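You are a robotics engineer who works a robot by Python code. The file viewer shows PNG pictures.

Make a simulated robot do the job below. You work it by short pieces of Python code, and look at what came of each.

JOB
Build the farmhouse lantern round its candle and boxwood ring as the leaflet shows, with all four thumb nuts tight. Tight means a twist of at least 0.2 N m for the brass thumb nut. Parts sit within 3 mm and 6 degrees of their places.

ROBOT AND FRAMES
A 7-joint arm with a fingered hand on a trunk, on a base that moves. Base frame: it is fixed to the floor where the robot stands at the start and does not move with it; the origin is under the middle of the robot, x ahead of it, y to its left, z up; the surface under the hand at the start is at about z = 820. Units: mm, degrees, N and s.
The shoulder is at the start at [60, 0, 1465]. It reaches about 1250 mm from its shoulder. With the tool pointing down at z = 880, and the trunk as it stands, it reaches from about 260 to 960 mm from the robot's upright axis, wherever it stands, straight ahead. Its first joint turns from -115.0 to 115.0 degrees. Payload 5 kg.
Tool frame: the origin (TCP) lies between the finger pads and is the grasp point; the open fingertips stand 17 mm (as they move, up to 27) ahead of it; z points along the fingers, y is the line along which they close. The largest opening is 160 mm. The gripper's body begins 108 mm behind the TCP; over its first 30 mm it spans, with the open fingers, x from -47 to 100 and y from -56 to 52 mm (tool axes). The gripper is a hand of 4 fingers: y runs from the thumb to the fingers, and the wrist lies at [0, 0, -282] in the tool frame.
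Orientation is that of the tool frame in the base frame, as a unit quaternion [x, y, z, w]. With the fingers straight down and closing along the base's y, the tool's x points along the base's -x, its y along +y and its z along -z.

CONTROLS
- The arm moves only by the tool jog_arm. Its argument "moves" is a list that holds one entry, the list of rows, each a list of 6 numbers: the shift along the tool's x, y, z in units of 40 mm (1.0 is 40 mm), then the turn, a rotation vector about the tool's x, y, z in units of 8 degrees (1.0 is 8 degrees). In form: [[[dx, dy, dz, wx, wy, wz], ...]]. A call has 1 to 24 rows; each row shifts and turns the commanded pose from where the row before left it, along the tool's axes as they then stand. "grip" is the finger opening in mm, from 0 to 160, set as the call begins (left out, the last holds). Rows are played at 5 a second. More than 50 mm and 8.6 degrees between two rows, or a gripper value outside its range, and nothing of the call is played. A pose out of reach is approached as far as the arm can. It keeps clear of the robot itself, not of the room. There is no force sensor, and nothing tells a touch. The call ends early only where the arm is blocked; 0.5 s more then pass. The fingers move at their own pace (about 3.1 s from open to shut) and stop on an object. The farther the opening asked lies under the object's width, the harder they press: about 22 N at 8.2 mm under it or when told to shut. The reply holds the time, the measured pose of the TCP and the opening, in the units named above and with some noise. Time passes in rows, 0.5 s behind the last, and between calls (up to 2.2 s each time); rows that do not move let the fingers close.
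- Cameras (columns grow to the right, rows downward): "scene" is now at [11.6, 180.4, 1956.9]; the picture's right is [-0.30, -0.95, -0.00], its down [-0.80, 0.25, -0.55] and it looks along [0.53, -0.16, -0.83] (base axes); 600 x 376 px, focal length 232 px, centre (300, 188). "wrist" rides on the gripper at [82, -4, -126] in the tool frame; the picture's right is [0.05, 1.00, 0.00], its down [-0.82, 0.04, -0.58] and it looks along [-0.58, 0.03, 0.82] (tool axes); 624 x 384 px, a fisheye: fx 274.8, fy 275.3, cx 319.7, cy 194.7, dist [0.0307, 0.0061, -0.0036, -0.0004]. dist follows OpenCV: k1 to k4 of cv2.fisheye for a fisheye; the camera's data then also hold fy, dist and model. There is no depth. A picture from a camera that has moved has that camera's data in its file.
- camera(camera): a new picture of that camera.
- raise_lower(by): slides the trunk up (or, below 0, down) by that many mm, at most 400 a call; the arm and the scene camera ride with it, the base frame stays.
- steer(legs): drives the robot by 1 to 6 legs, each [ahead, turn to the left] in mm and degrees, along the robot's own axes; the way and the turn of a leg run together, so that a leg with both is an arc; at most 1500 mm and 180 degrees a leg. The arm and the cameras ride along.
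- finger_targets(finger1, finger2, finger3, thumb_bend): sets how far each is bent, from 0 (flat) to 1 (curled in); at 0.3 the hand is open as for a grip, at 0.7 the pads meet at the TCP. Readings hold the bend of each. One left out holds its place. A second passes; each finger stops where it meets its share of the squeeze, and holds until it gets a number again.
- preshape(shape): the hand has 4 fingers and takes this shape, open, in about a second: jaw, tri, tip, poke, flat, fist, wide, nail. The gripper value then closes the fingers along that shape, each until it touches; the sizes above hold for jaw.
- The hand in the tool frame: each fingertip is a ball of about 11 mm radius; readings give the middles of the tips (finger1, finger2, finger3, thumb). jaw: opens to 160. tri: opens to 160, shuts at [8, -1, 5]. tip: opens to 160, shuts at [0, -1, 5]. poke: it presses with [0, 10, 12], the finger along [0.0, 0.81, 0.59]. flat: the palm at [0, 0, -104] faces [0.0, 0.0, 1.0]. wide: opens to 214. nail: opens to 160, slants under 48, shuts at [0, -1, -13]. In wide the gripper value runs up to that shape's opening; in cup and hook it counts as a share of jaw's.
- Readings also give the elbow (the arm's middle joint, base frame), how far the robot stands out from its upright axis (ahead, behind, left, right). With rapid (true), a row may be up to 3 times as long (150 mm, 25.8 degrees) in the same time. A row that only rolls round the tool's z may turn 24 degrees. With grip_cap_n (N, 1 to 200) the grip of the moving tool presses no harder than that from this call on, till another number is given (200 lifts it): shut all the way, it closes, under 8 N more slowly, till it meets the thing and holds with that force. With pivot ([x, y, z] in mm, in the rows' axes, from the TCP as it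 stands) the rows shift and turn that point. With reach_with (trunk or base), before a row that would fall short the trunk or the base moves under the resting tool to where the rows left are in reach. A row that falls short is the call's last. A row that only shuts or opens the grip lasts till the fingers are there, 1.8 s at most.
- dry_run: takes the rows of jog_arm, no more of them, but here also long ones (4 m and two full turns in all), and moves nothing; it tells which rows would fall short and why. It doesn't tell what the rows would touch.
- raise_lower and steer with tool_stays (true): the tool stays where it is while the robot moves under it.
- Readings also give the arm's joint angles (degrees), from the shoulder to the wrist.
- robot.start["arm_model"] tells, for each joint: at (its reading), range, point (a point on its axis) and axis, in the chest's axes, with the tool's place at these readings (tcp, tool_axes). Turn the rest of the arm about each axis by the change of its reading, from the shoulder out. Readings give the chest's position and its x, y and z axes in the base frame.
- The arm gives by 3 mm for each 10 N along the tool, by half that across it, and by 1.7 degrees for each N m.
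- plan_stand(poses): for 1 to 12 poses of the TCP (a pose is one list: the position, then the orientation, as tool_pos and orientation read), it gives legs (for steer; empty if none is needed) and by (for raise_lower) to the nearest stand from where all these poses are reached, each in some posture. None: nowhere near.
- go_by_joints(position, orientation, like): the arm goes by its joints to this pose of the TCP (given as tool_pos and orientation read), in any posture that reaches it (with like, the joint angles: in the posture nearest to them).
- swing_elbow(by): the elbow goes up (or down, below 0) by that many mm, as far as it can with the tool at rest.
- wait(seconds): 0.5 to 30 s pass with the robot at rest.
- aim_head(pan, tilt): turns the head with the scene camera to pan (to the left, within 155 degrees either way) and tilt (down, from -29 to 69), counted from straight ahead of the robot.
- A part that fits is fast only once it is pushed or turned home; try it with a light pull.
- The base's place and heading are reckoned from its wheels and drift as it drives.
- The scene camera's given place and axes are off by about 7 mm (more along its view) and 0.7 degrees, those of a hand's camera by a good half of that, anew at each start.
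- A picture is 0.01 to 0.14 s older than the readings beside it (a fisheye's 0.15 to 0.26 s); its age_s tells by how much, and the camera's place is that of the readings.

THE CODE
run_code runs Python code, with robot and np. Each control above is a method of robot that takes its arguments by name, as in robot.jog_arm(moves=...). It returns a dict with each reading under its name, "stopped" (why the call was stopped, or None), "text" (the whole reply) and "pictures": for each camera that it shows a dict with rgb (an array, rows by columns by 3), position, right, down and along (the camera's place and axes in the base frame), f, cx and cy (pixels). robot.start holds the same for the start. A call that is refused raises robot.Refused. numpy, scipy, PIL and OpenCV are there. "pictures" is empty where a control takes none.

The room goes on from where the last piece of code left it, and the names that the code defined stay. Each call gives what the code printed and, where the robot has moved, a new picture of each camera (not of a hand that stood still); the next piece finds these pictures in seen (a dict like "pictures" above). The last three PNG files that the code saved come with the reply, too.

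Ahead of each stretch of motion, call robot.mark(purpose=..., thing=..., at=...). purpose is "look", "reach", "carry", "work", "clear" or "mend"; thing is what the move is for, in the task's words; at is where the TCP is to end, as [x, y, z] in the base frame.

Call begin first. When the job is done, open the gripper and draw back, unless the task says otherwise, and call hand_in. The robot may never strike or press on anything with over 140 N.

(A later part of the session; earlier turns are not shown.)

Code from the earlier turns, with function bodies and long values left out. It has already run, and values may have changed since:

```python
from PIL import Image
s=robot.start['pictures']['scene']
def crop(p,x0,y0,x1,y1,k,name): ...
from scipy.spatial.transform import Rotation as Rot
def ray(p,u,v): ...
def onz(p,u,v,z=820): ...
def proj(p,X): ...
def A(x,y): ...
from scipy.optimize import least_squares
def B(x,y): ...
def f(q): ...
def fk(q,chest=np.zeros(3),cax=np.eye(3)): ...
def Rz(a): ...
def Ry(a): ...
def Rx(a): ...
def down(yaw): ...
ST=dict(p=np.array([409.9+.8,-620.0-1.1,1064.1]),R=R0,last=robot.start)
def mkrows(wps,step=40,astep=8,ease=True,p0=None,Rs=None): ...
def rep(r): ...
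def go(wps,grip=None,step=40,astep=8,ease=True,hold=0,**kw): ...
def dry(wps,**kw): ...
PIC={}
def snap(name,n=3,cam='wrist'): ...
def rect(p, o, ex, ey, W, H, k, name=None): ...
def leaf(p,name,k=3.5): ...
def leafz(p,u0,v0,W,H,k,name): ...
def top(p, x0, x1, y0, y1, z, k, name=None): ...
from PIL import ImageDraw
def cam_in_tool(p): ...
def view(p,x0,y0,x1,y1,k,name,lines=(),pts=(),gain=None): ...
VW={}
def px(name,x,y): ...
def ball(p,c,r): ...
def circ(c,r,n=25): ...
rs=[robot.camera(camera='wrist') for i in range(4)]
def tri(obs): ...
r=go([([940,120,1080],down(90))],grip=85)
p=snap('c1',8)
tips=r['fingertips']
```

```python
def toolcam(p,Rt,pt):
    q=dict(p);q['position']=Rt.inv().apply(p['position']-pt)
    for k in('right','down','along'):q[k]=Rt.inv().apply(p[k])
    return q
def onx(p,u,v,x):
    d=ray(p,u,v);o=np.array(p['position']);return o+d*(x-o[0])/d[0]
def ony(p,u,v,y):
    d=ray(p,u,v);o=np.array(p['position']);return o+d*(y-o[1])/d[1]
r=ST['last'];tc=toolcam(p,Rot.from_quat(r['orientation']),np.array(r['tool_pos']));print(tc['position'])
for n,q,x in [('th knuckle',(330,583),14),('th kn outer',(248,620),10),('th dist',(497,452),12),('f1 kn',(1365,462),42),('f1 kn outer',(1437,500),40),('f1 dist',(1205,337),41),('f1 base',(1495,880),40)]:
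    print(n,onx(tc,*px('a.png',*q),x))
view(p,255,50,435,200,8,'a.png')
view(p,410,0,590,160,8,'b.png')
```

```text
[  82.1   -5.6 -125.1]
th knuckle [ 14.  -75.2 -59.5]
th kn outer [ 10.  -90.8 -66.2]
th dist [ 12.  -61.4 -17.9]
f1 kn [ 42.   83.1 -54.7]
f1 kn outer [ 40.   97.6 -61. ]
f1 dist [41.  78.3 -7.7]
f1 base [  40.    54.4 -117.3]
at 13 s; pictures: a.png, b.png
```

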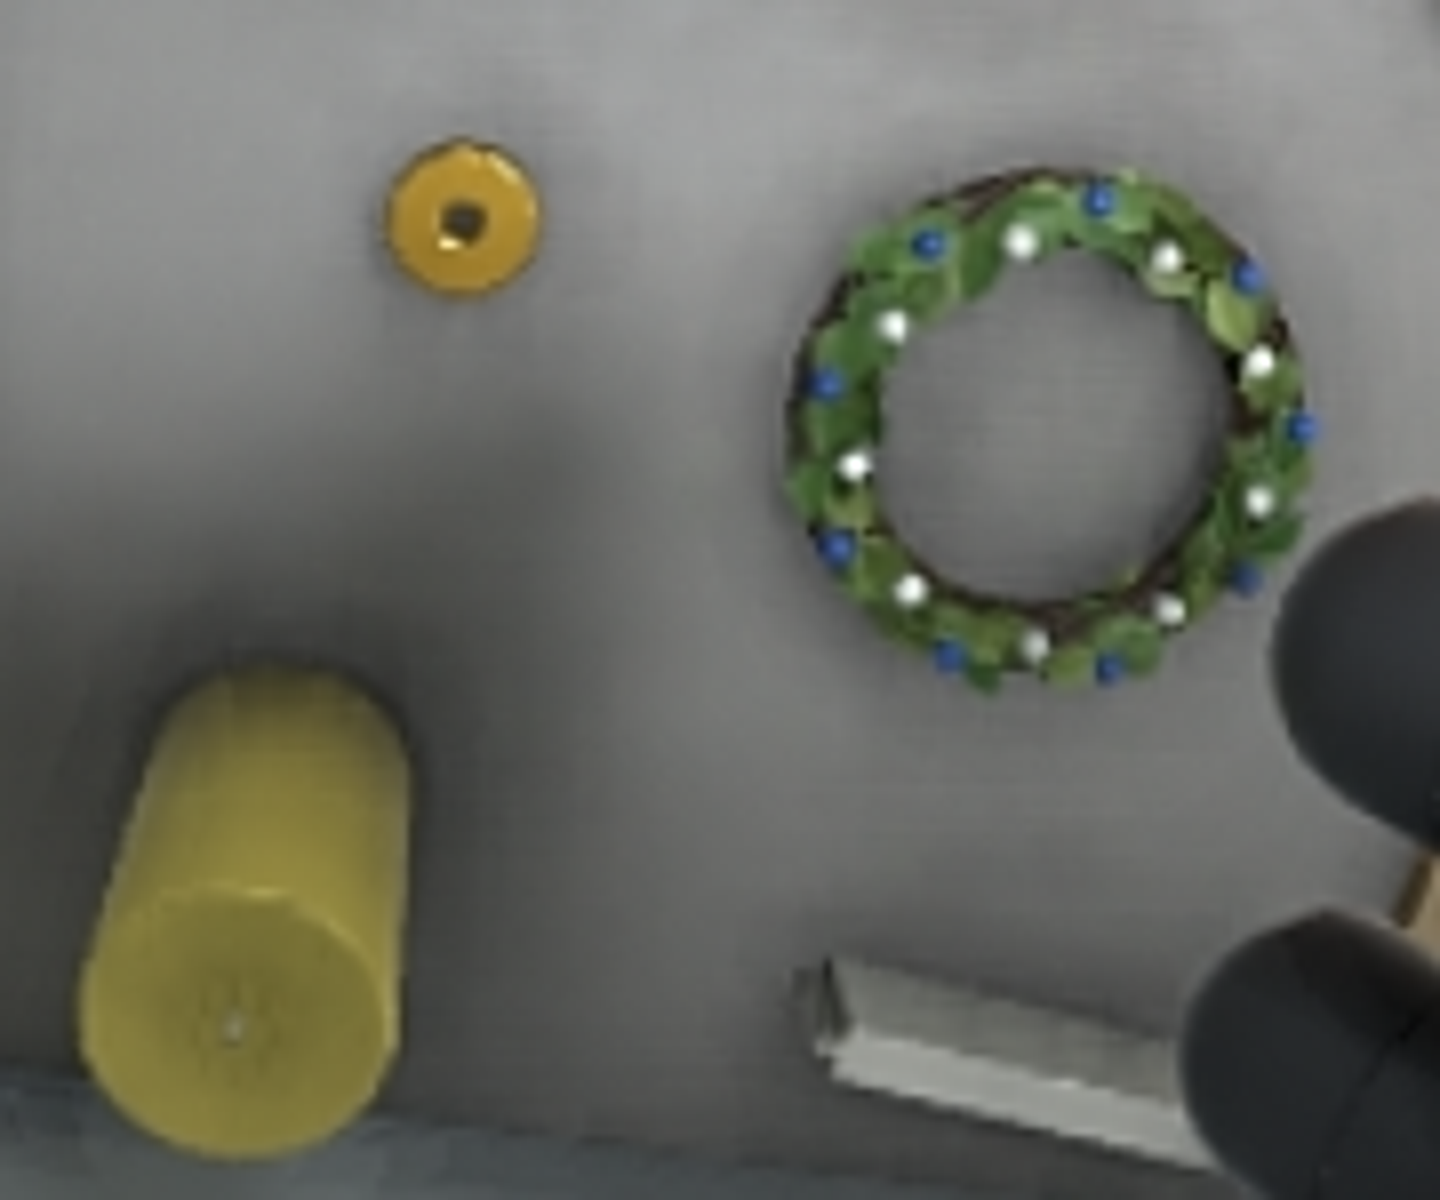

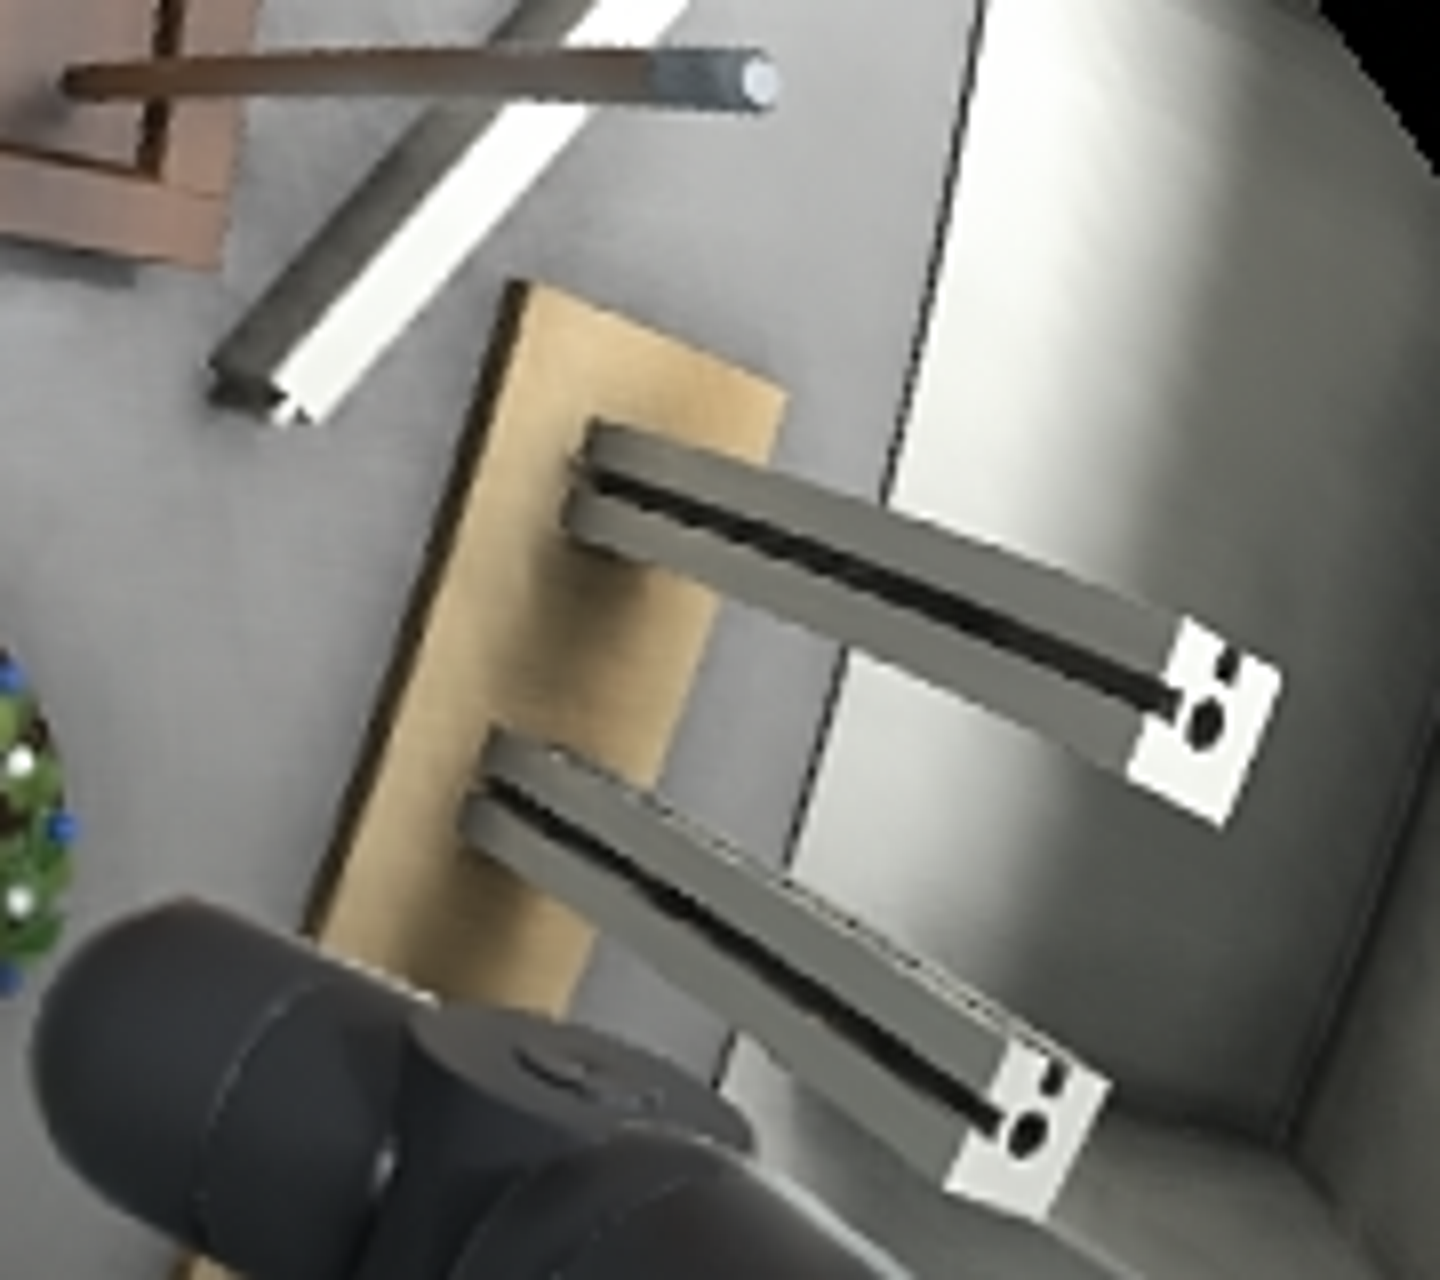

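```python
OBS={}
def ob(v,name,uv): OBS.setdefault(name,{})[v]=np.array(uv,float)
def cz(x0,y0,k): return lambda x,y:(x0+(x+.5)/k-.5,y0+(y+.5)/k-.5)
a=cz(310,95,9);b=cz(255,50,8)
ob('o1','nut1',a(151,762));ob('c1','nut1',b(463,221));ob('o1','wick',a(697,1123));ob('c1','wick',b(235,1026))
W1=[(256,175),(389,162),(493,227),(523,344),(467,452),(352,504),(231,477),(156,389),(163,263)]
B1=[(318,124),(466,156),(551,276),(536,412),(428,509),(287,523),(162,454),(118,324),(177,191)]
W2=[(1021,243),(1167,258),(1261,360),(1260,500),(1170,610),(1035,646),(910,590),(854,464),(894,325)]
B2=[(1099,201),(1248,277),(1301,427),(1245,578),(1108,667),(949,657),(837,546),(826,384),(929,244)]
for nm,L1,L2 in(('w',W1,W2),('b',B1,B2)):
    X1=np.array([onz(PIC['o1'],*a(*q),838) for q in L1]);X2=np.array([onz(PIC['c1'],*b(*q),838) for q in L2])
    print(X1.mean(0),X2.mean(0))
    for i in range(9):
        j=np.argmin(np.linalg.norm(X2-X2.mean(0)-(X1[i]-X1.mean(0)),axis=1))
        ob('o1',nm+str(i),a(*L1[i]));ob('c1',nm+str(i),b(*L2[j]))
a=cz(230,10,6.5);b=cz(410,0,8);c=cz(175,85,8)
for n,q1,q2 in[('P1',a(413,308),b(1206,722)),('P2',a(767,363),b(1027,1133)),('st1',a(360,104),b(790,396)),('st2',a(331,338),b(530,284)),('rA',a(455,559),b(281,419)),('NLtip',c(595,688),b(759,79)),('NLbase',c(770,266),b(72,80)),('cNL',c(888,165),b(218,268)),('iNL',c(830,228),b(163,182))]:
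    ob('o1',n,q1);ob('c1',n,q2)
CAL=dict(x=np.zeros(6),v={})
def corr(p,x=None,v=None):
    x=CAL['x'] if x is None else x
    R=np.array([p['right'],p['down'],p['along']]).T;U,_,Vt=np.linalg.svd(R);R=U@Vt
    pos=p['position']+R@x[:3];R2=R@Rot.from_rotvec(x[3:],degrees=True).as_matrix()
    if v is not None:
        Q=Rot.from_rotvec(v[3:],degrees=True).as_matrix();tcp=p.get('cp',pos);pos=tcp+Q@(pos-tcp)+v[:3];R2=Q@R2
    q=dict(p);q['position']=pos;q['right'],q['down'],q['along']=R2.T;return q
def C(n): return corr(PIC[n],None,CAL['v'].get(n))
def BA(extra=None,verbose=True,sp=.35):
    names=[n for n in OBS if len(OBS[n])>1];views=sorted({v for n in names for v in OBS[n]})
    X0=np.array([tri([(C(v),uv) for v,uv in OBS[n].items()])[0] for n in names])
    idx={v:[i for i,n in enumerate(names) if v in OBS[n]] for v in views}
    UV={v:np.array([OBS[names[i]][v] for i in idx[v]]) for v in views}
    nv=len(views)
    def f(z):
        x=z[:6];V=z[6:6+6*nv].reshape(-1,6);X=z[6+6*nv:].reshape(-1,3)
        out=[x/np.array([3,3,4,.4,.4,.4]),(V/np.array([.5,.5,.5,.12,.12,.12])).ravel()]
        for v,vv in zip(views,V): out.append(((proj(corr(PIC[v],x,vv),X[idx[v]])-UV[v])/sp).ravel())
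        if extra: out.append(np.array(extra(dict(zip(names,X)),x)))
        return np.concatenate(out)
    r=least_squares(f,np.r_[CAL['x'],np.zeros(6*nv),X0.ravel()],loss='soft_l1',f_scale=2)
    z=r.x;CAL['x']=z[:6];CAL['v']=dict(zip(views,z[6:6+6*nv].reshape(-1,6)));X=z[6+6*nv:].reshape(-1,3)
    sd=np.sqrt(np.diag(np.linalg.inv(r.jac.T@r.jac)))
    print('cal',np.round(z[:6],2).tolist(),'sd',np.round(sd[:6],2).tolist(),'rms',np.sqrt(np.mean(r.fun**2)))
    global PT;PT=dict(zip(names,X))
    if verbose:
        for v in views:print(v,np.round(CAL['v'][v],2).tolist())
        for i,n in enumerate(names):
            if n[0] in 'wb' and n[1:].isdigit():continue
            print(n,X[i],'sd',sd[6+6*nv+3*i:9+6*nv+3*i],'res',[round(float(np.linalg.norm(proj(C(v),X[i])[0]-uv)),1) for v,uv in OBS[n].items()])
BA()
print(np.mean([PT['w%d'%i] for i in range(9)],0),np.mean([PT['b%d'%i] for i in range(9)],0))
```

```text
[846.8 146.  838. ] [843.5 142.4 838. ]
[846.4 146.3 838. ] [844.  142.3 838. ]
cal [-2.01, 4.07, 4.97, 0.49, -0.04, 0.28] sd [1.95, 3.14, 4.24, 0.28, 0.27, 0.36] rms 0.4053152964920309
c1 [-0.04, 0.08, -0.15, -0.05, -0.03, 0.01]
o1 [0.04, -0.08, 0.15, 0.05, 0.0, -0.02]
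nut1 [951.2 113.9 833.7] sd [1.8 1.6 7.3] res [0.1, 0.1]
wick [981.4 223.7 914.2] sd [2.1 1.8 6.5] res [0.8, 0.5]
P1 [705.2  59.5 985.7] sd [1.9 1.9 5.3] res [0.0, 0.0]
P2 [711.9 118.8 984.9] sd [1.6 1.4 5.4] res [0.0, 0.0]
st1 [671.1  33.1 834. ] sd [2.4 2.4 6.7] res [0.0, 0.0]
st2 [730.3  26.4 832.5] sd [2.  2.3 6.7] res [0.0, 0.0]
rA [783.   59.4 851.7] sd [1.5 1.8 6.5] res [0.3, 0.2]
NLtip [ 824.9   13.1 1027.7] sd [1.5 2.2 5.1] res [0.2, 0.1]
NLbase [824.5  10.9 846.3] sd [1.6 2.3 6.6] res [0.1, 0.1]
cNL [799.2  37.  854.4] sd [1.6 2.1 6.4] res [0.2, 0.2]
iNL [811.9  25.3 858.1] sd [1.6 2.2 6.4] res [0.3, 0.2]
[846.8 143.9 841.9] [846.9 144.3 840.4]
at 13 s; pictures: none, as the robot has not moved
```

```python
r=ST['last'];p=C('c1');Rt=Rot.from_quat(r['orientation']);pt=np.array(r['tool_pos'])
tips=[[30,53,5.6],[0,53,5.6],[-30,53,5.6],[0,-54.8,3.7]]
view(p,190,95,470,255,5.5,'a.png',lines=[ball(p,pt+Rt.apply(t),11) for t in tips]+[circ([981,224,823],25),circ([981,224,913],25)],gain=.6)
q=C('o1');top(q,640,1120,-60,360,822,2.8,'b.png')
top(p,760,1120,0,360,822,3.5,'c.png')
```

```text
at 13 s; pictures: a.png, b.png, c.png
```

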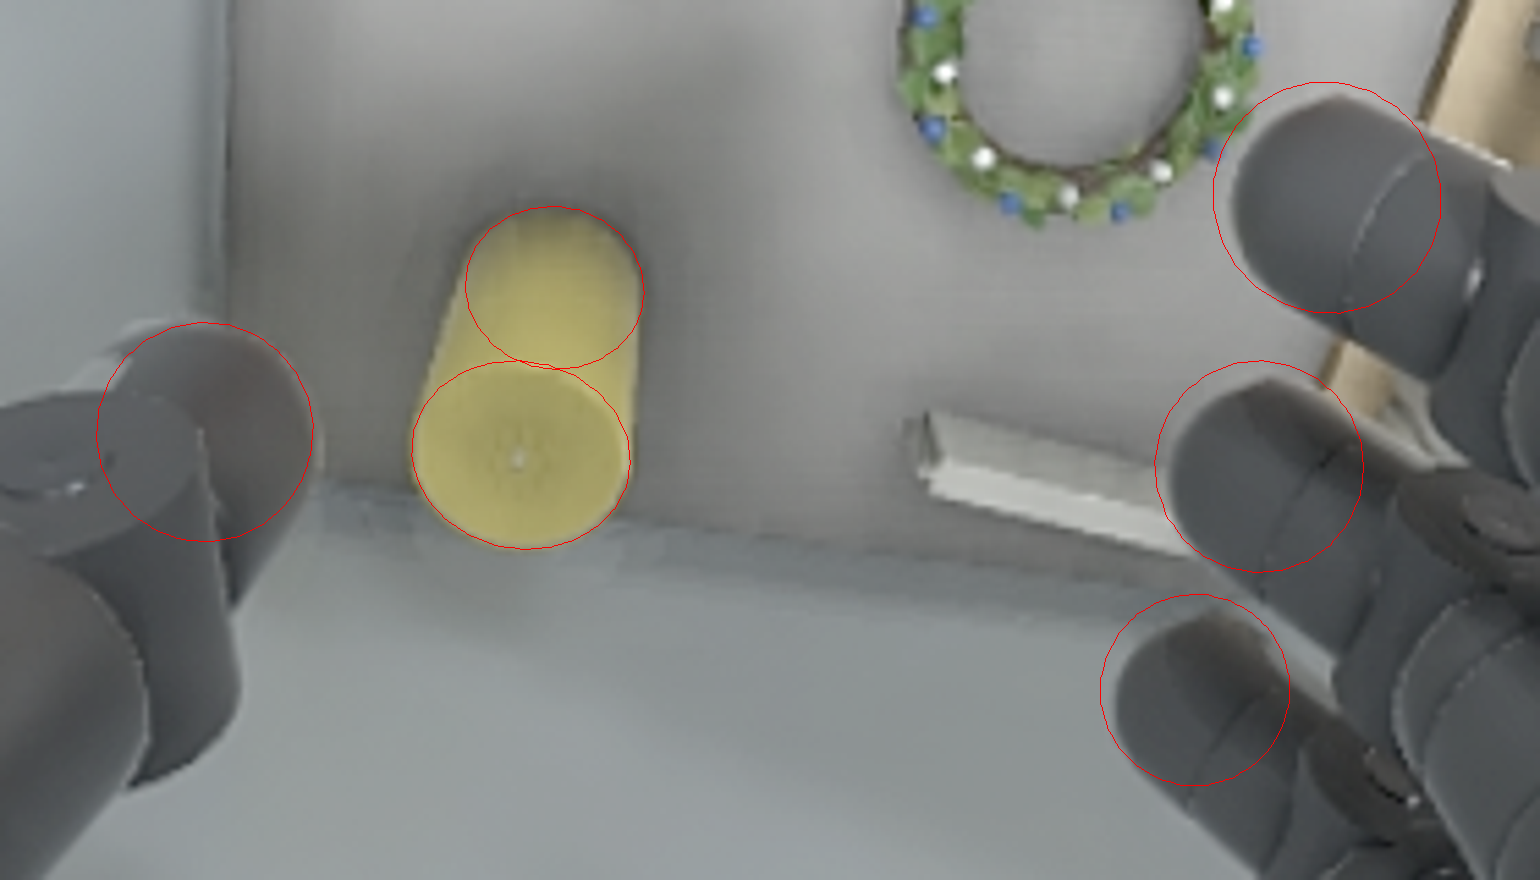

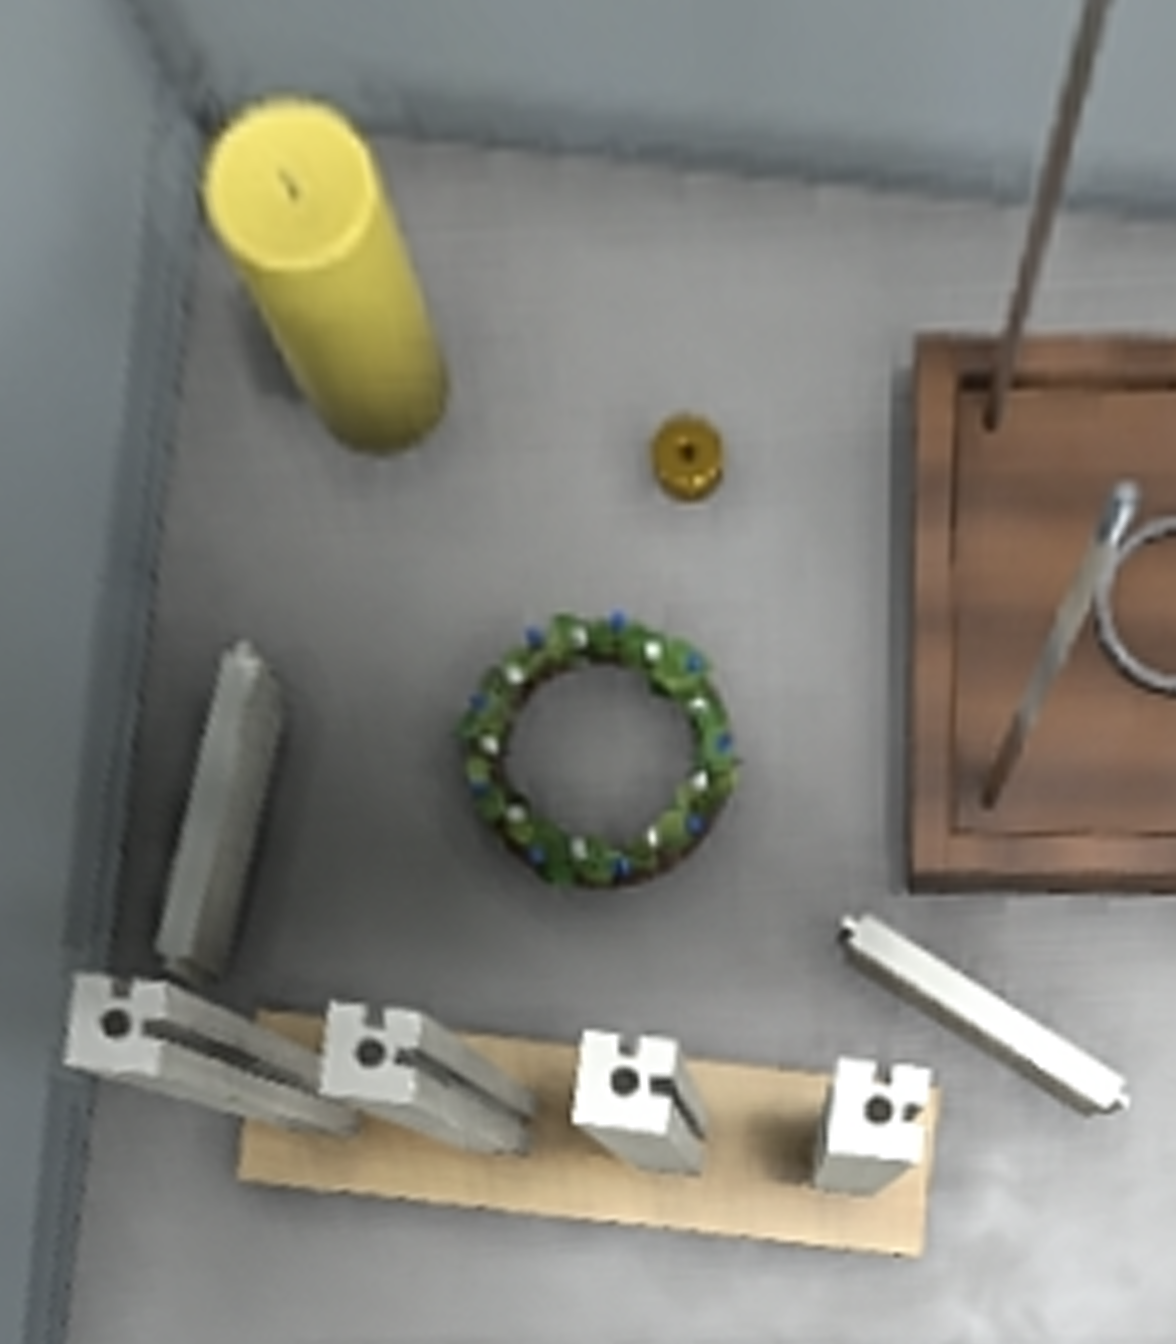

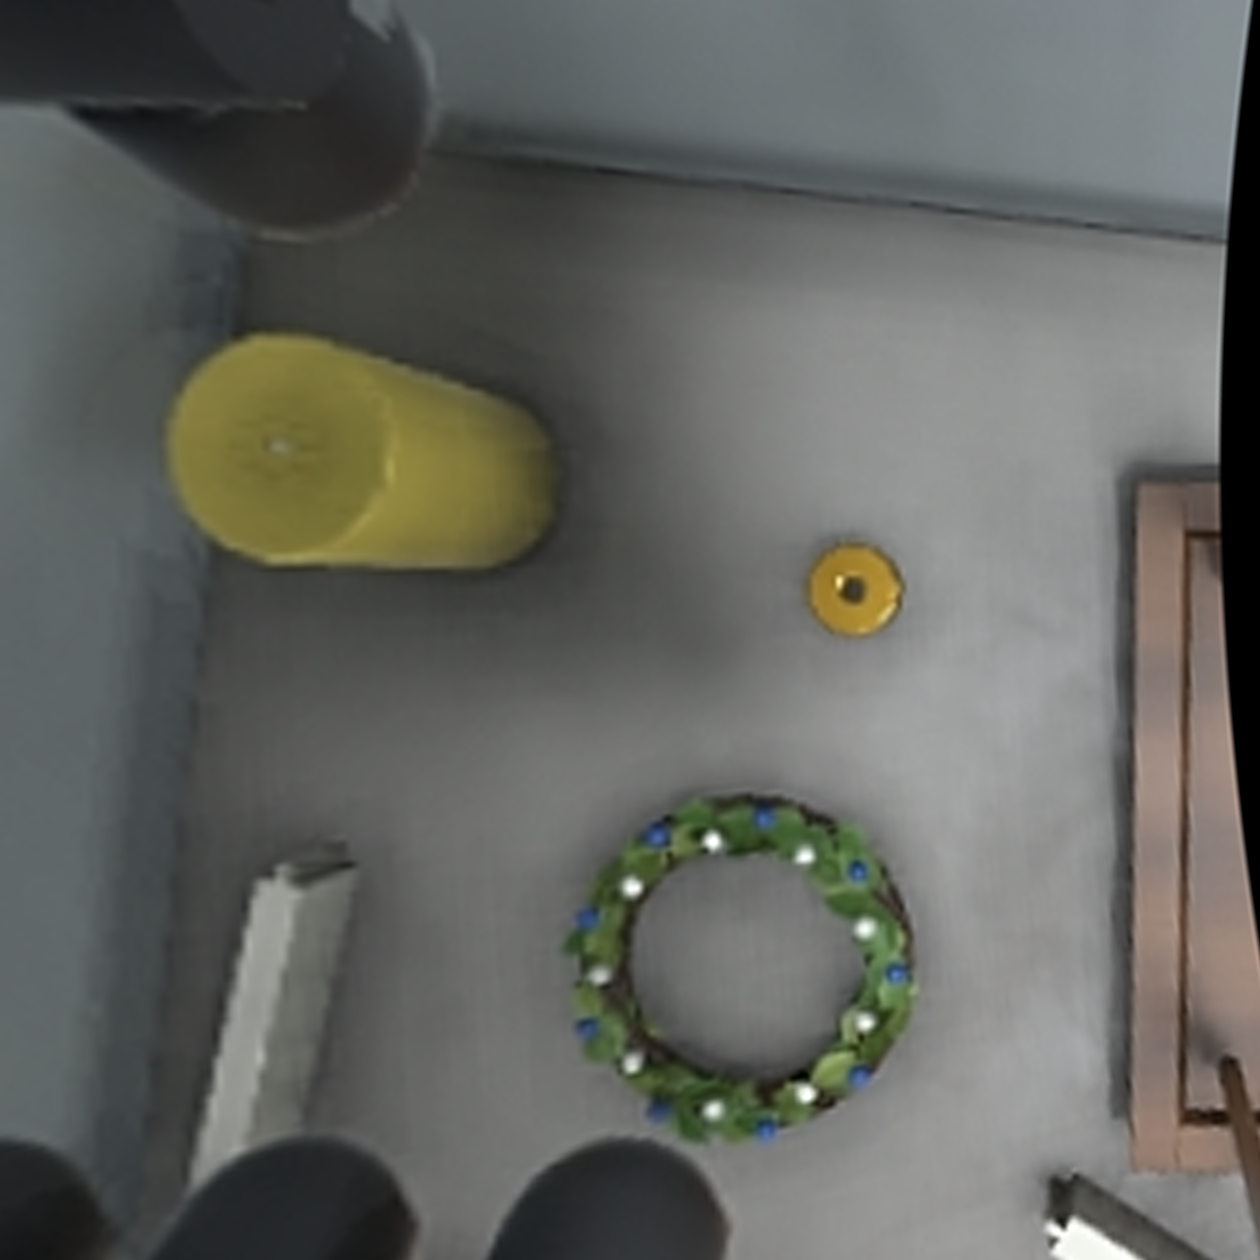

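```python
robot.mark(purpose='reach',thing='candle',at=[980,224,893])
r=go([([978,215,985],down(90)),([980,223.5,945],None),([980,223.5,893],None)],grip=70)
p=snap('c2',6);print(r['fingertips'])
view(C('c2'),120,40,520,340,3.5,'a.png',lines=[circ([981,224,823],25),circ([981,224,913],25)],gain=.7)
```

```text
t 15.1 pos [978.6, 226.0, 892.6] err [-1.4  2.5 -0.4] rot err [ 0.2  0.3 -0.2] w 70.8 q [-10.6, 78.9, 10.3, 65.8, -16.7, 36.9, -153.8] stop None
[[30.4, 46.6, 6.4], [-0.4, 45.6, 6.0], [-29.4, 46.1, 6.0], [-0.2, -47.7, 3.6]]
at 15 s; pictures: scene, wrist, a.png
```

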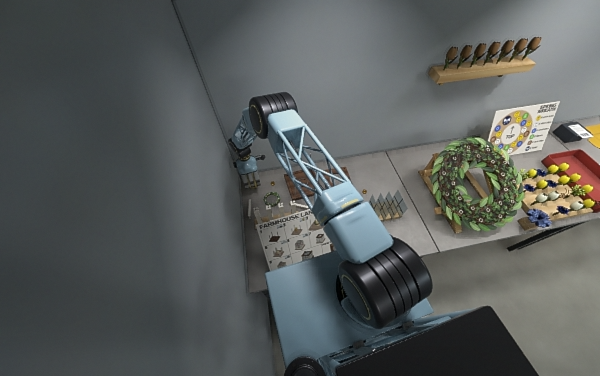

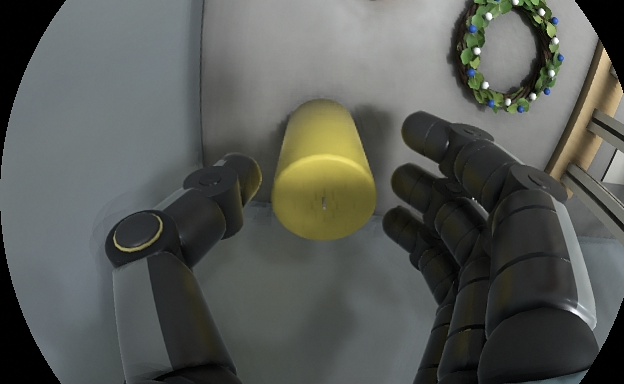

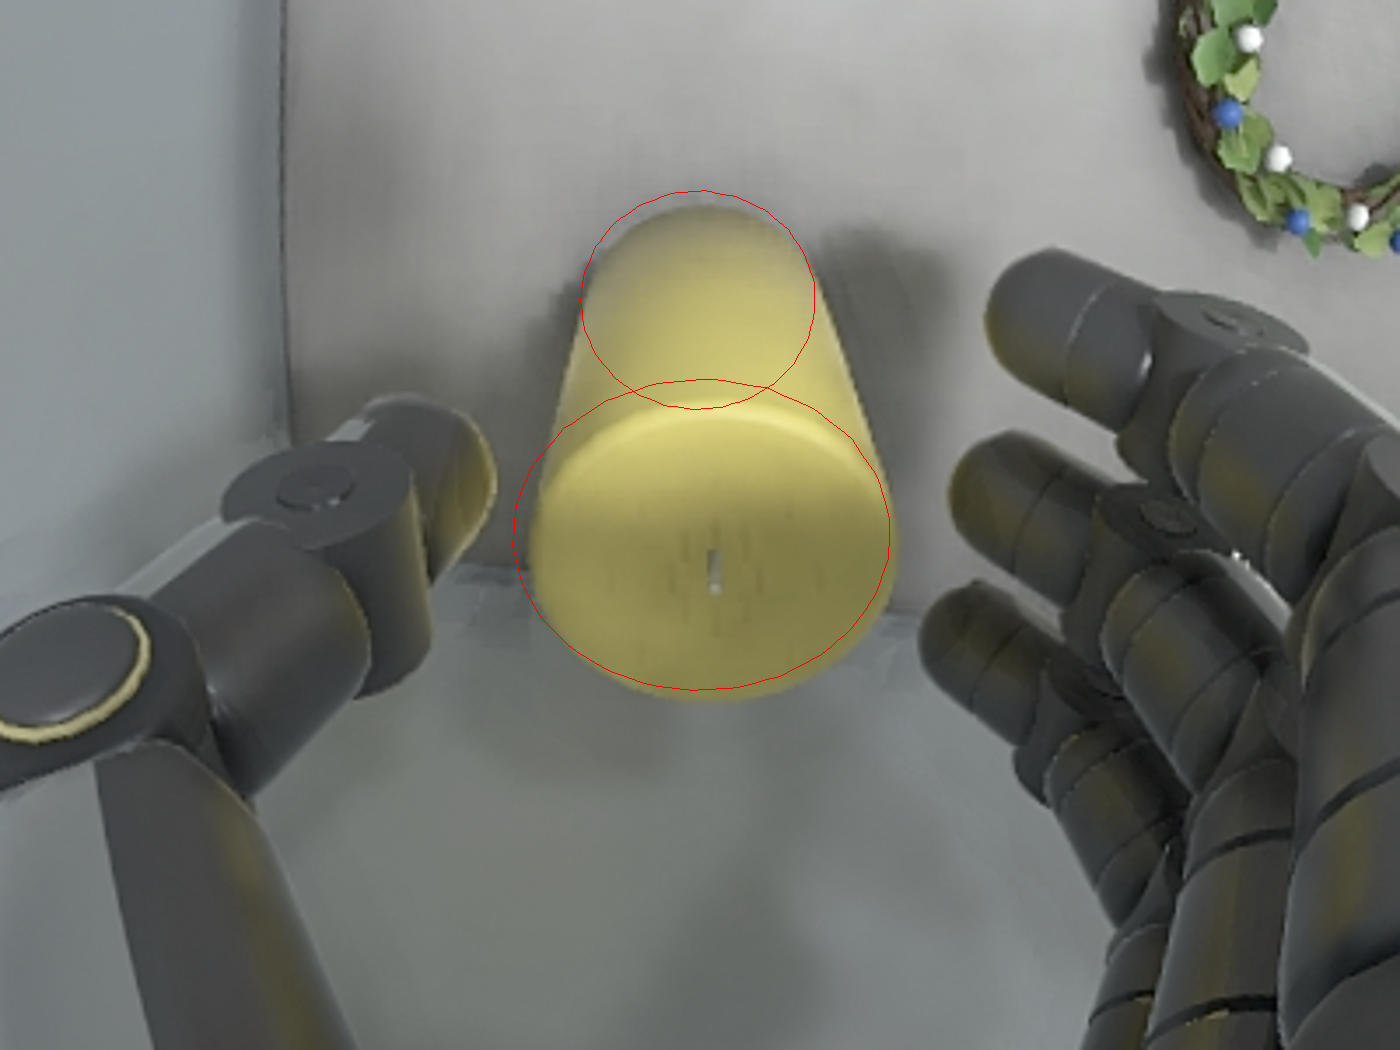

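```python
def blob(p,uv,kind,rad):
    im=p['rgb'].astype(float);u,v=uv;H,W=im.shape[:2]
    if not(rad<u<W-rad and rad<v<H-rad):return None
    if kind=='w': S=im.min(2)
    elif kind=='b': S=im[...,2]-im[...,:2].max(2)
    elif kind=='d': S=-im.mean(2)
    yy,xx=np.mgrid[:H,:W]
    for it in range(4):
        m=np.hypot(xx-u,yy-v)<=rad;lo=np.percentile(S[m],25);hi=S[m].max()
        w=np.clip((S-lo)/(hi-lo)-.35,0,.35)*m
        u,v=(w*xx).sum()/w.sum(),(w*yy).sum()/w.sum()
    return np.array([u,v])
def berries(vn,rad,only=None,tol=5):
    for n in list(PT):
        if n[0] in 'wb' and n[1:].isdigit() and (only is None or n in only):
            uv0=proj(C(vn),PT[n])[0];uv=blob(PIC[vn],uv0,n[0],rad)
            if uv is not None and np.linalg.norm(uv-uv0)<tol: ob(vn,n,uv)
ob('c2','wick',px('a.png',715,589))
berries('c2',6,tol=6)
BA(verbose=False)
print([ (n,np.round(proj(C('c2'),PT[n])[0]-OBS[n]['c2'],1)) for n in OBS if 'c2' in OBS[n]])
print(PT['wick'],PT['nut1'],PT['NLtip'],PT['NLbase'],CAL['v'])
def rebase(r,k=.5):
    ST['p']=ST['p']+k*(np.array(r['tool_pos'])-ST['p'])
    ST['R']=Rot.from_rotvec(k*(Rot.from_quat(r['orientation'])*ST['R'].inv()).as_rotvec())*ST['R']
rebase(ST['last'],.7)
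q=C('o1');c=cz(175,85,8)
print('cup',onz(q,*c(503,540),PT['NLbase'][2]+8))
for n,uv in dict(NL=(770,266),NR=(210,270),FL=(789,777),FR=(282,762)).items(): print(n,onz(q,*c(*uv),PT['NLbase'][2]))
```

```text
cal [-4.27, 2.87, 3.48, 0.02, 0.32, 0.27] sd [1.34, 2.61, 3.6, 0.18, 0.19, 0.33] rms 0.4970273417137015
[('wick', array([ 0. , -0.1])), ('w0', array([ 0.1, -0. ])), ('w1', array([0.1, 0.1])), ('w2', array([ 0., -0.])), ('w3', array([0. , 0.1])), ('w4', array([-0. ,  0.1])), ('w5', array([ 0. , -0.1])), ('w6', array([-0. , -0.1])), ('w8', array([ 0., -0.])), ('b0', array([-0.1,  0. ])), ('b1', array([-0.1, -0.1])), ('b2', array([-0.,  0.])), ('b3', array([-0.1,  0.2])), ('b4', array([-0., -0.])), ('b5', array([-0. ,  0.1])), ('b8', array([ 0., -0.]))]
[981.  224.2 919.8] [951.3 114.9 839.2] [ 826.1   12.6 1028.1] [825.9  12.1 849.4] {'c1': array([-0.1,  0.4, -0. , -0. , -0.1,  0.1]), 'c2': array([ 0.1, -0.3, -0.1, -0. ,  0. , -0. ]), 'o1': array([ 0. , -0.1,  0.1,  0.1,  0. , -0. ])}
cup [888.6 -50.1 857.4]
NL [825.9  12.1 849.4]
NR [ 826.1 -115.1  849.4]
FL [954.7  12.  849.4]
FR [ 954.8 -117.3  849.4]
at 15 s; pictures: none, as the robot has not moved
```

```python
robot.mark(purpose='carry',thing='candle',at=[890,-52,1120])
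r=robot.jog_arm(moves=[[[0]*6]],grip=0,grip_cap_n=15);rep(r);print(r['fingertips'],r['bend'])
p=snap('c3',4)
view(C('c3'),120,40,520,340,3,'a.png',gain=.7)
```

```text
t 16.9 pos [978.3, 225.7, 892.6] err [-0.7  0.4 -0.1] rot err [ 0.   0.1 -0. ] w 41.7 q [-10.6, 78.9, 10.3, 66.0, -16.7, 36.7, -153.8] stop None
[[30.4, 24.5, 6.0], [-0.5, 33.2, 7.2], [-30.4, 24.3, 5.8], [-0.2, -38.2, 3.8]] [0.63, 0.58, 0.63, 0.58]
at 17 s; pictures: scene, wrist, a.png
```

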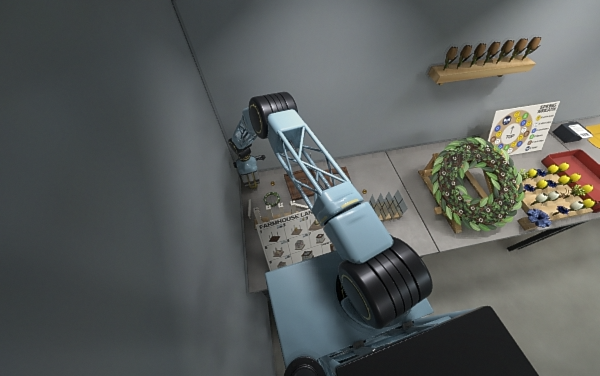

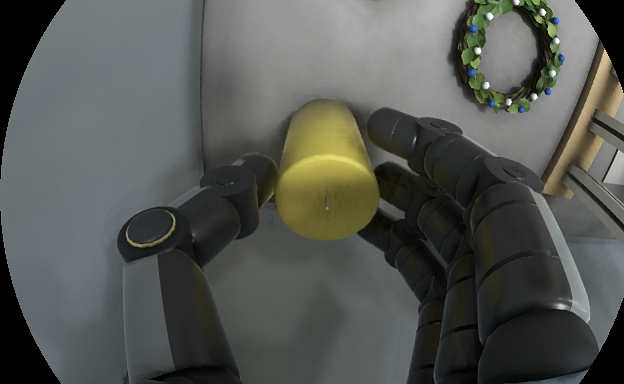

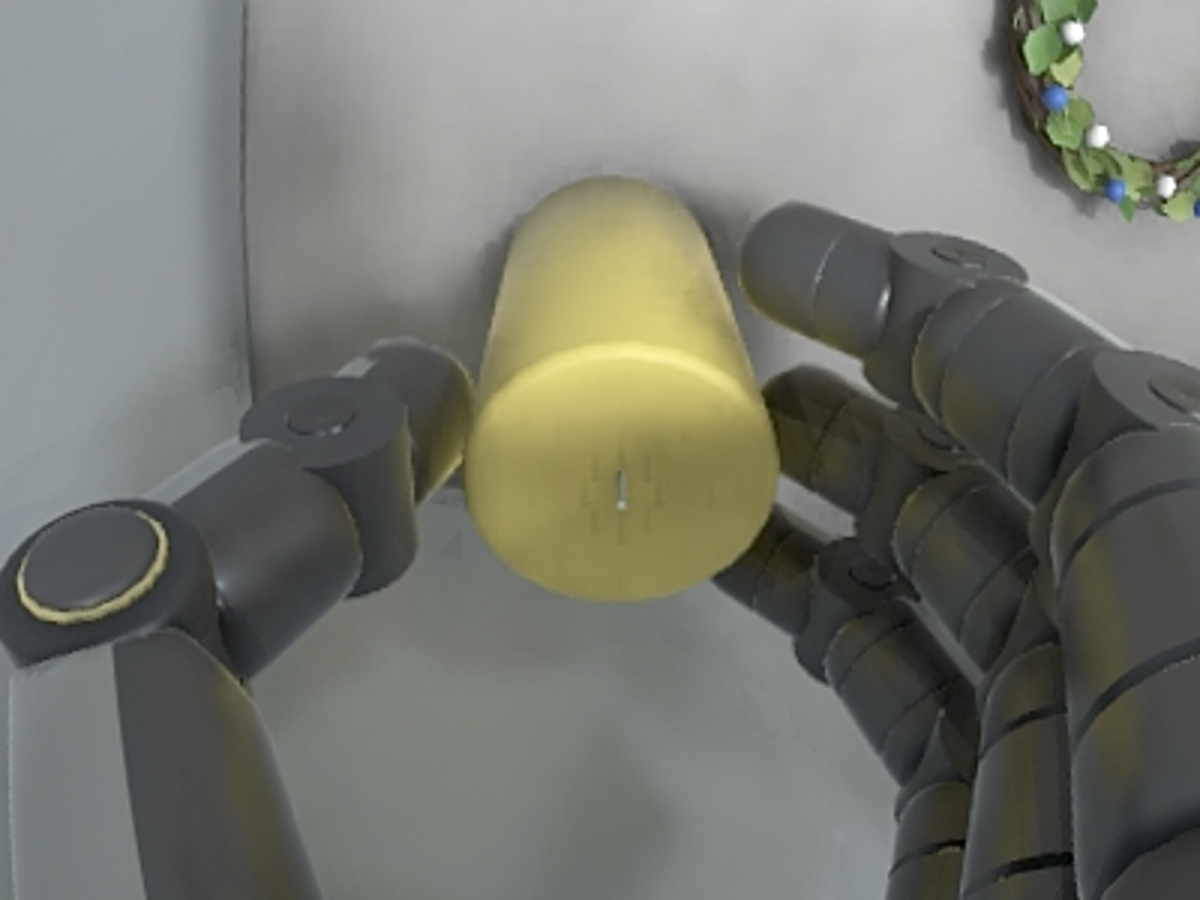

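```python
r=go([([978,222,960],None),([960,170,1080],None),([925,70,1125],None),([888,-52,1120],None)]);rebase(r)
p=snap('c4',8);print(r['fingertips'])
view(C('c4'),180,0,480,250,5,'a.png',gain=.7)
```

```text
t 20.2 pos [887.7, -54.4, 1120.2] err [-0.3 -2.4  0.2] rot err [ 0.1  0.  -0. ] w 0.0 q [22.3, 50.6, 24.2, 100.1, -31.8, 36.5, -159.8] stop None
[[30.2, 6.3, 5.2], [1.2, 8.1, 7.2], [-30.2, 6.5, 6.0], [0.4, -12.0, 3.8]]
at 20 s; pictures: scene, wrist, a.png
```

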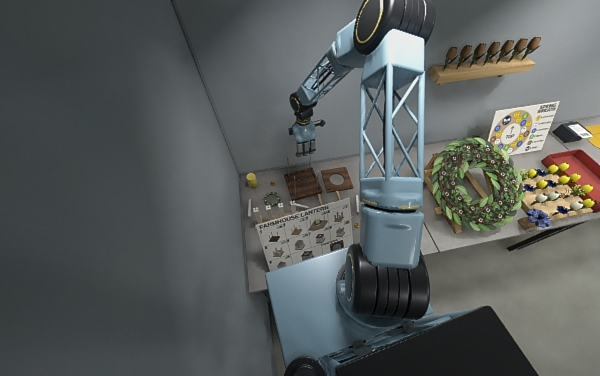

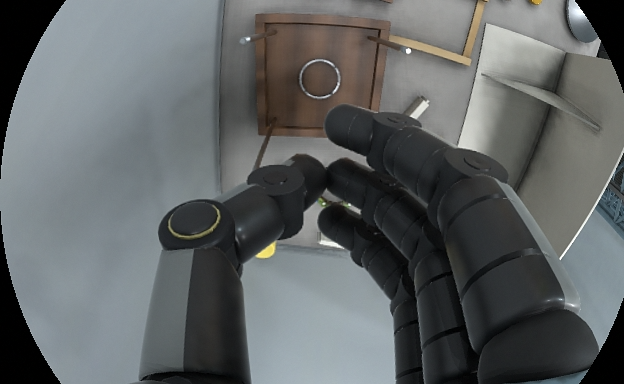

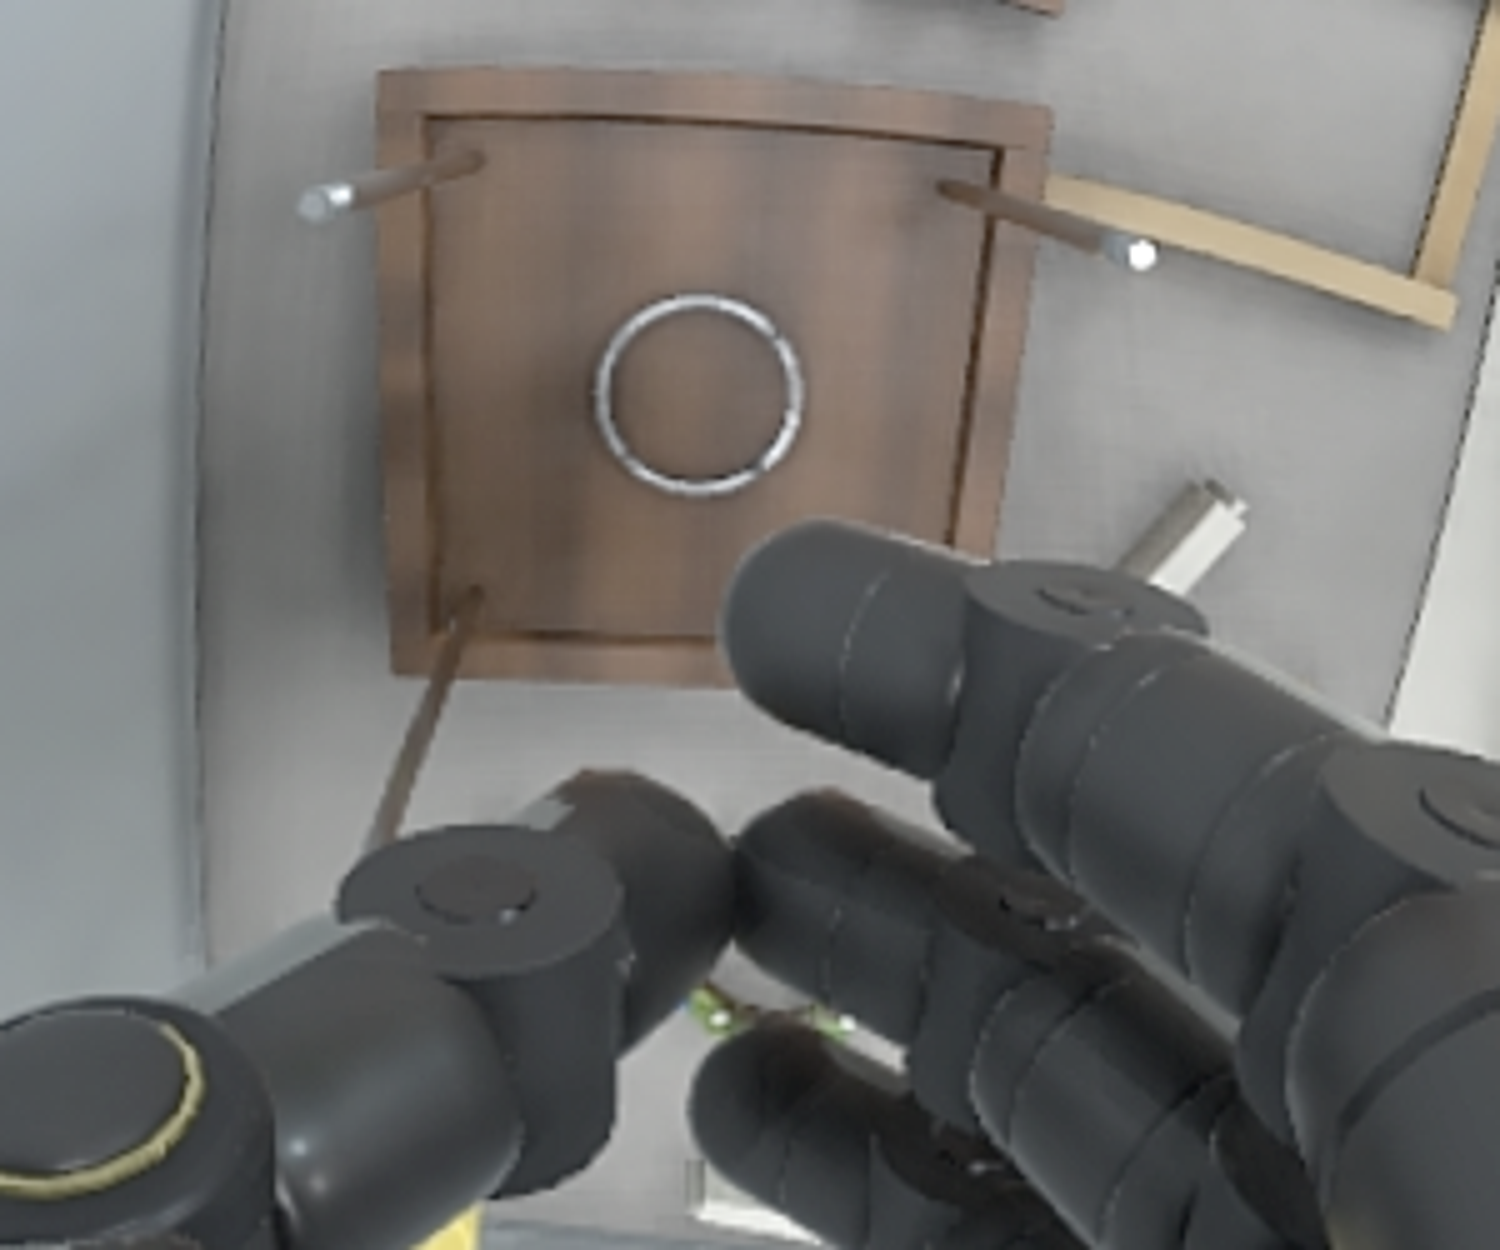

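```python
sp=snap('s2',8,'scene')
crop(sp,235,150,365,240,10,'b.png')
a=cz(180,0,5)
for n,q in dict(FRtip=(314,205),NRtip=(1142,254),FRbase=(476,158),NRbase=(945,187),FLbase=(476,594),cFR=(379,72),cNR=(1051,107),cFL=(393,675),cup=(699,394),Ucorner=(1451,331)).items(): ob('c4',n,a(*q))
c=cz(175,85,8)
for n,q in dict(FRbase=(282,762),NRbase=(210,270),FLbase=(789,777),cFR=(203,850),cNR=(82,178),cFL=(893,880),cup=(503,540),FLtip=(665,1305)).items(): ob('o1',n,c(*q))
ob('c1','cFL',cz(0,0,2.5)(729,43))
BA()
```

```text
cal [-5.1, 1.66, 2.1, -0.13, 0.25, 0.32] sd [1.11, 2.32, 3.24, 0.17, 0.14, 0.26] rms 0.49913302300325607
c1 [-0.28, 0.12, 0.0, -0.1, -0.0, 0.08]
c2 [0.15, -0.29, -0.23, 0.0, 0.01, -0.01]
c4 [0.14, 0.25, -0.17, 0.07, -0.04, -0.02]
o1 [-0.02, -0.08, 0.43, 0.08, -0.02, -0.05]
nut1 [952.1 113.6 839. ] sd [1.  1.  4.3] res [0.1, 0.1]
wick [982.  223.3 919.6] sd [0.9 1.4 4.1] res [0.7, 1.6, 0.1]
P1 [705.2  57.7 986.5] sd [0.9 1.  3.9] res [0.1, 0.1]
P2 [711.8 117.4 986.3] sd [0.8 0.9 3.9] res [0.0, 0.0]
st1 [672.7  32.5 837. ] sd [1.2 1.3 4.1] res [0.0, 0.0]
st2 [731.8  26.  835.1] sd [1.1 1.1 4.1] res [0.0, 0.0]
rA [784.3  58.9 854.2] sd [1.  0.9 4. ] res [0.2, 0.2]
NLtip [ 826.1   10.8 1027.5] sd [1.  1.  3.8] res [0.2, 0.1]
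NLbase [826.1  10.6 848.6] sd [1.2 1.  4.1] res [0.0, 0.0]
cNL [800.6  36.5 856.6] sd [1.1 0.9 4. ] res [0.2, 0.1]
iNL [813.4  24.8 860.2] sd [1.1 0.9 4. ] res [0.2, 0.1]
FRbase [ 953.1 -118.4  852.3] sd [1.5 1.3 4.4] res [0.1, 0.1]
NRbase [ 825.6 -116.7  849.9] sd [1.4 1.2 4.2] res [0.0, 0.0]
FLbase [954.2  10.6 851.2] sd [1.2 1.1 4.3] res [0.1, 0.1]
cFR [ 978.5 -143.1  856.3] sd [1.6 1.4 4.5] res [0.2, 0.3]
cNR [ 800.5 -142.3  856.4] sd [1.6 1.3 4.2] res [0.3, 0.5]
cFL [980.2  35.8 856.1] sd [1.1 1.  4.2] res [0.1, 0.1, 0.0]
cup [890.  -53.1 854.3] sd [1.2 1.1 4.2] res [0.1, 0.2]
at 20 s; pictures: b.png
```

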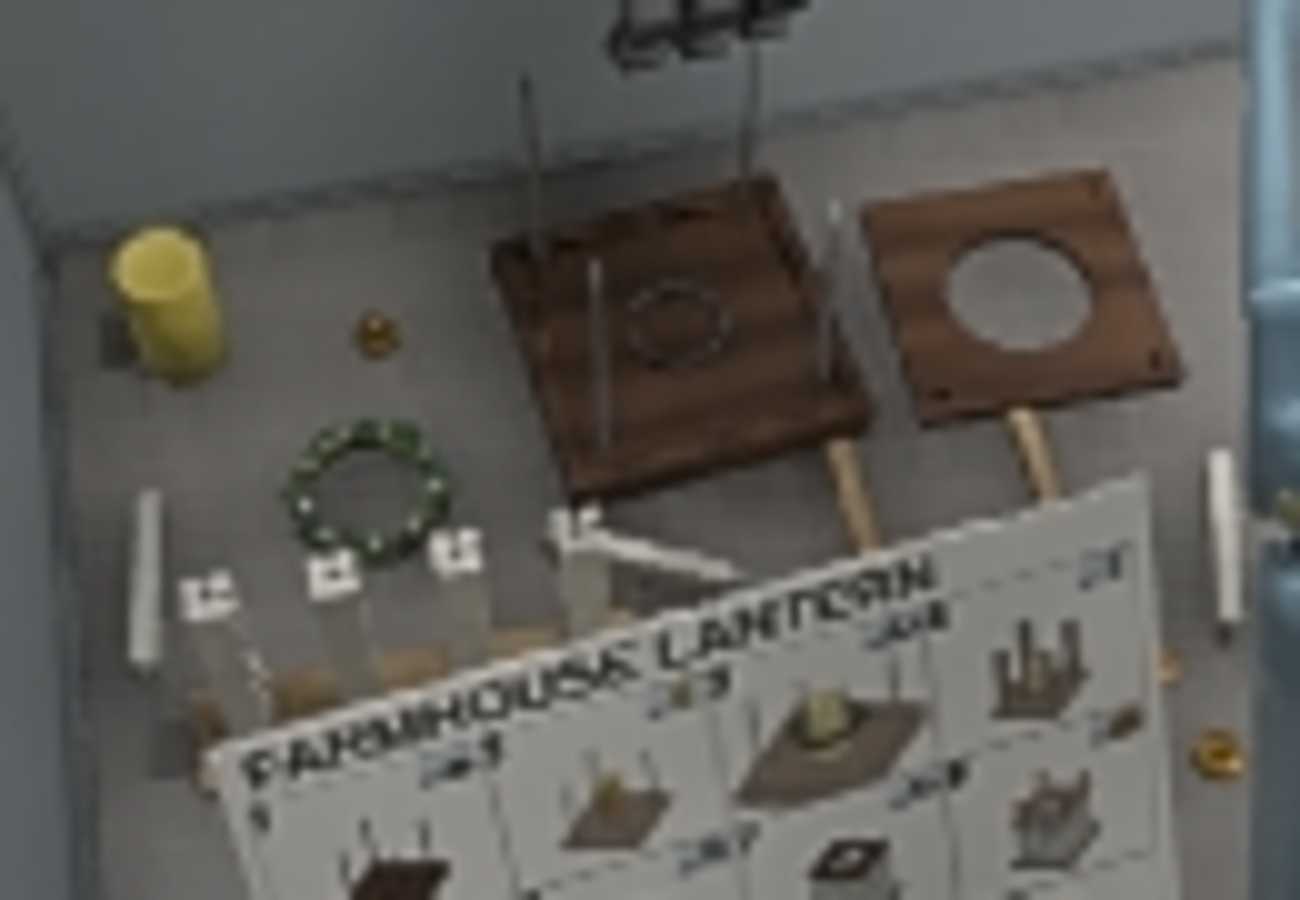

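```python
robot.mark(purpose='mend',thing='candle',at=[980,223,872])
r=go([([925,70,1115],None),([965,190,1030],None),([978,220,965],None)],grip=72,grip_cap_n=200);rebase(r)
p=snap('c5',6)
view(C('c5'),170,0,570,300,3.5,'a.png',lines=[circ([982,223.3,828],25),circ([982,223.3,917],25)],gain=.7)
```

```text
t 23.0 pos [977.4, 218.1, 965.2] err [-0.6 -1.9  0.2] rot err [-0.   0.1 -0. ] w 71.7 q [-3.0, 73.3, 22.3, 71.9, -33.1, 41.2, -144.0] stop None
at 23 s; pictures: scene, wrist, a.png
```

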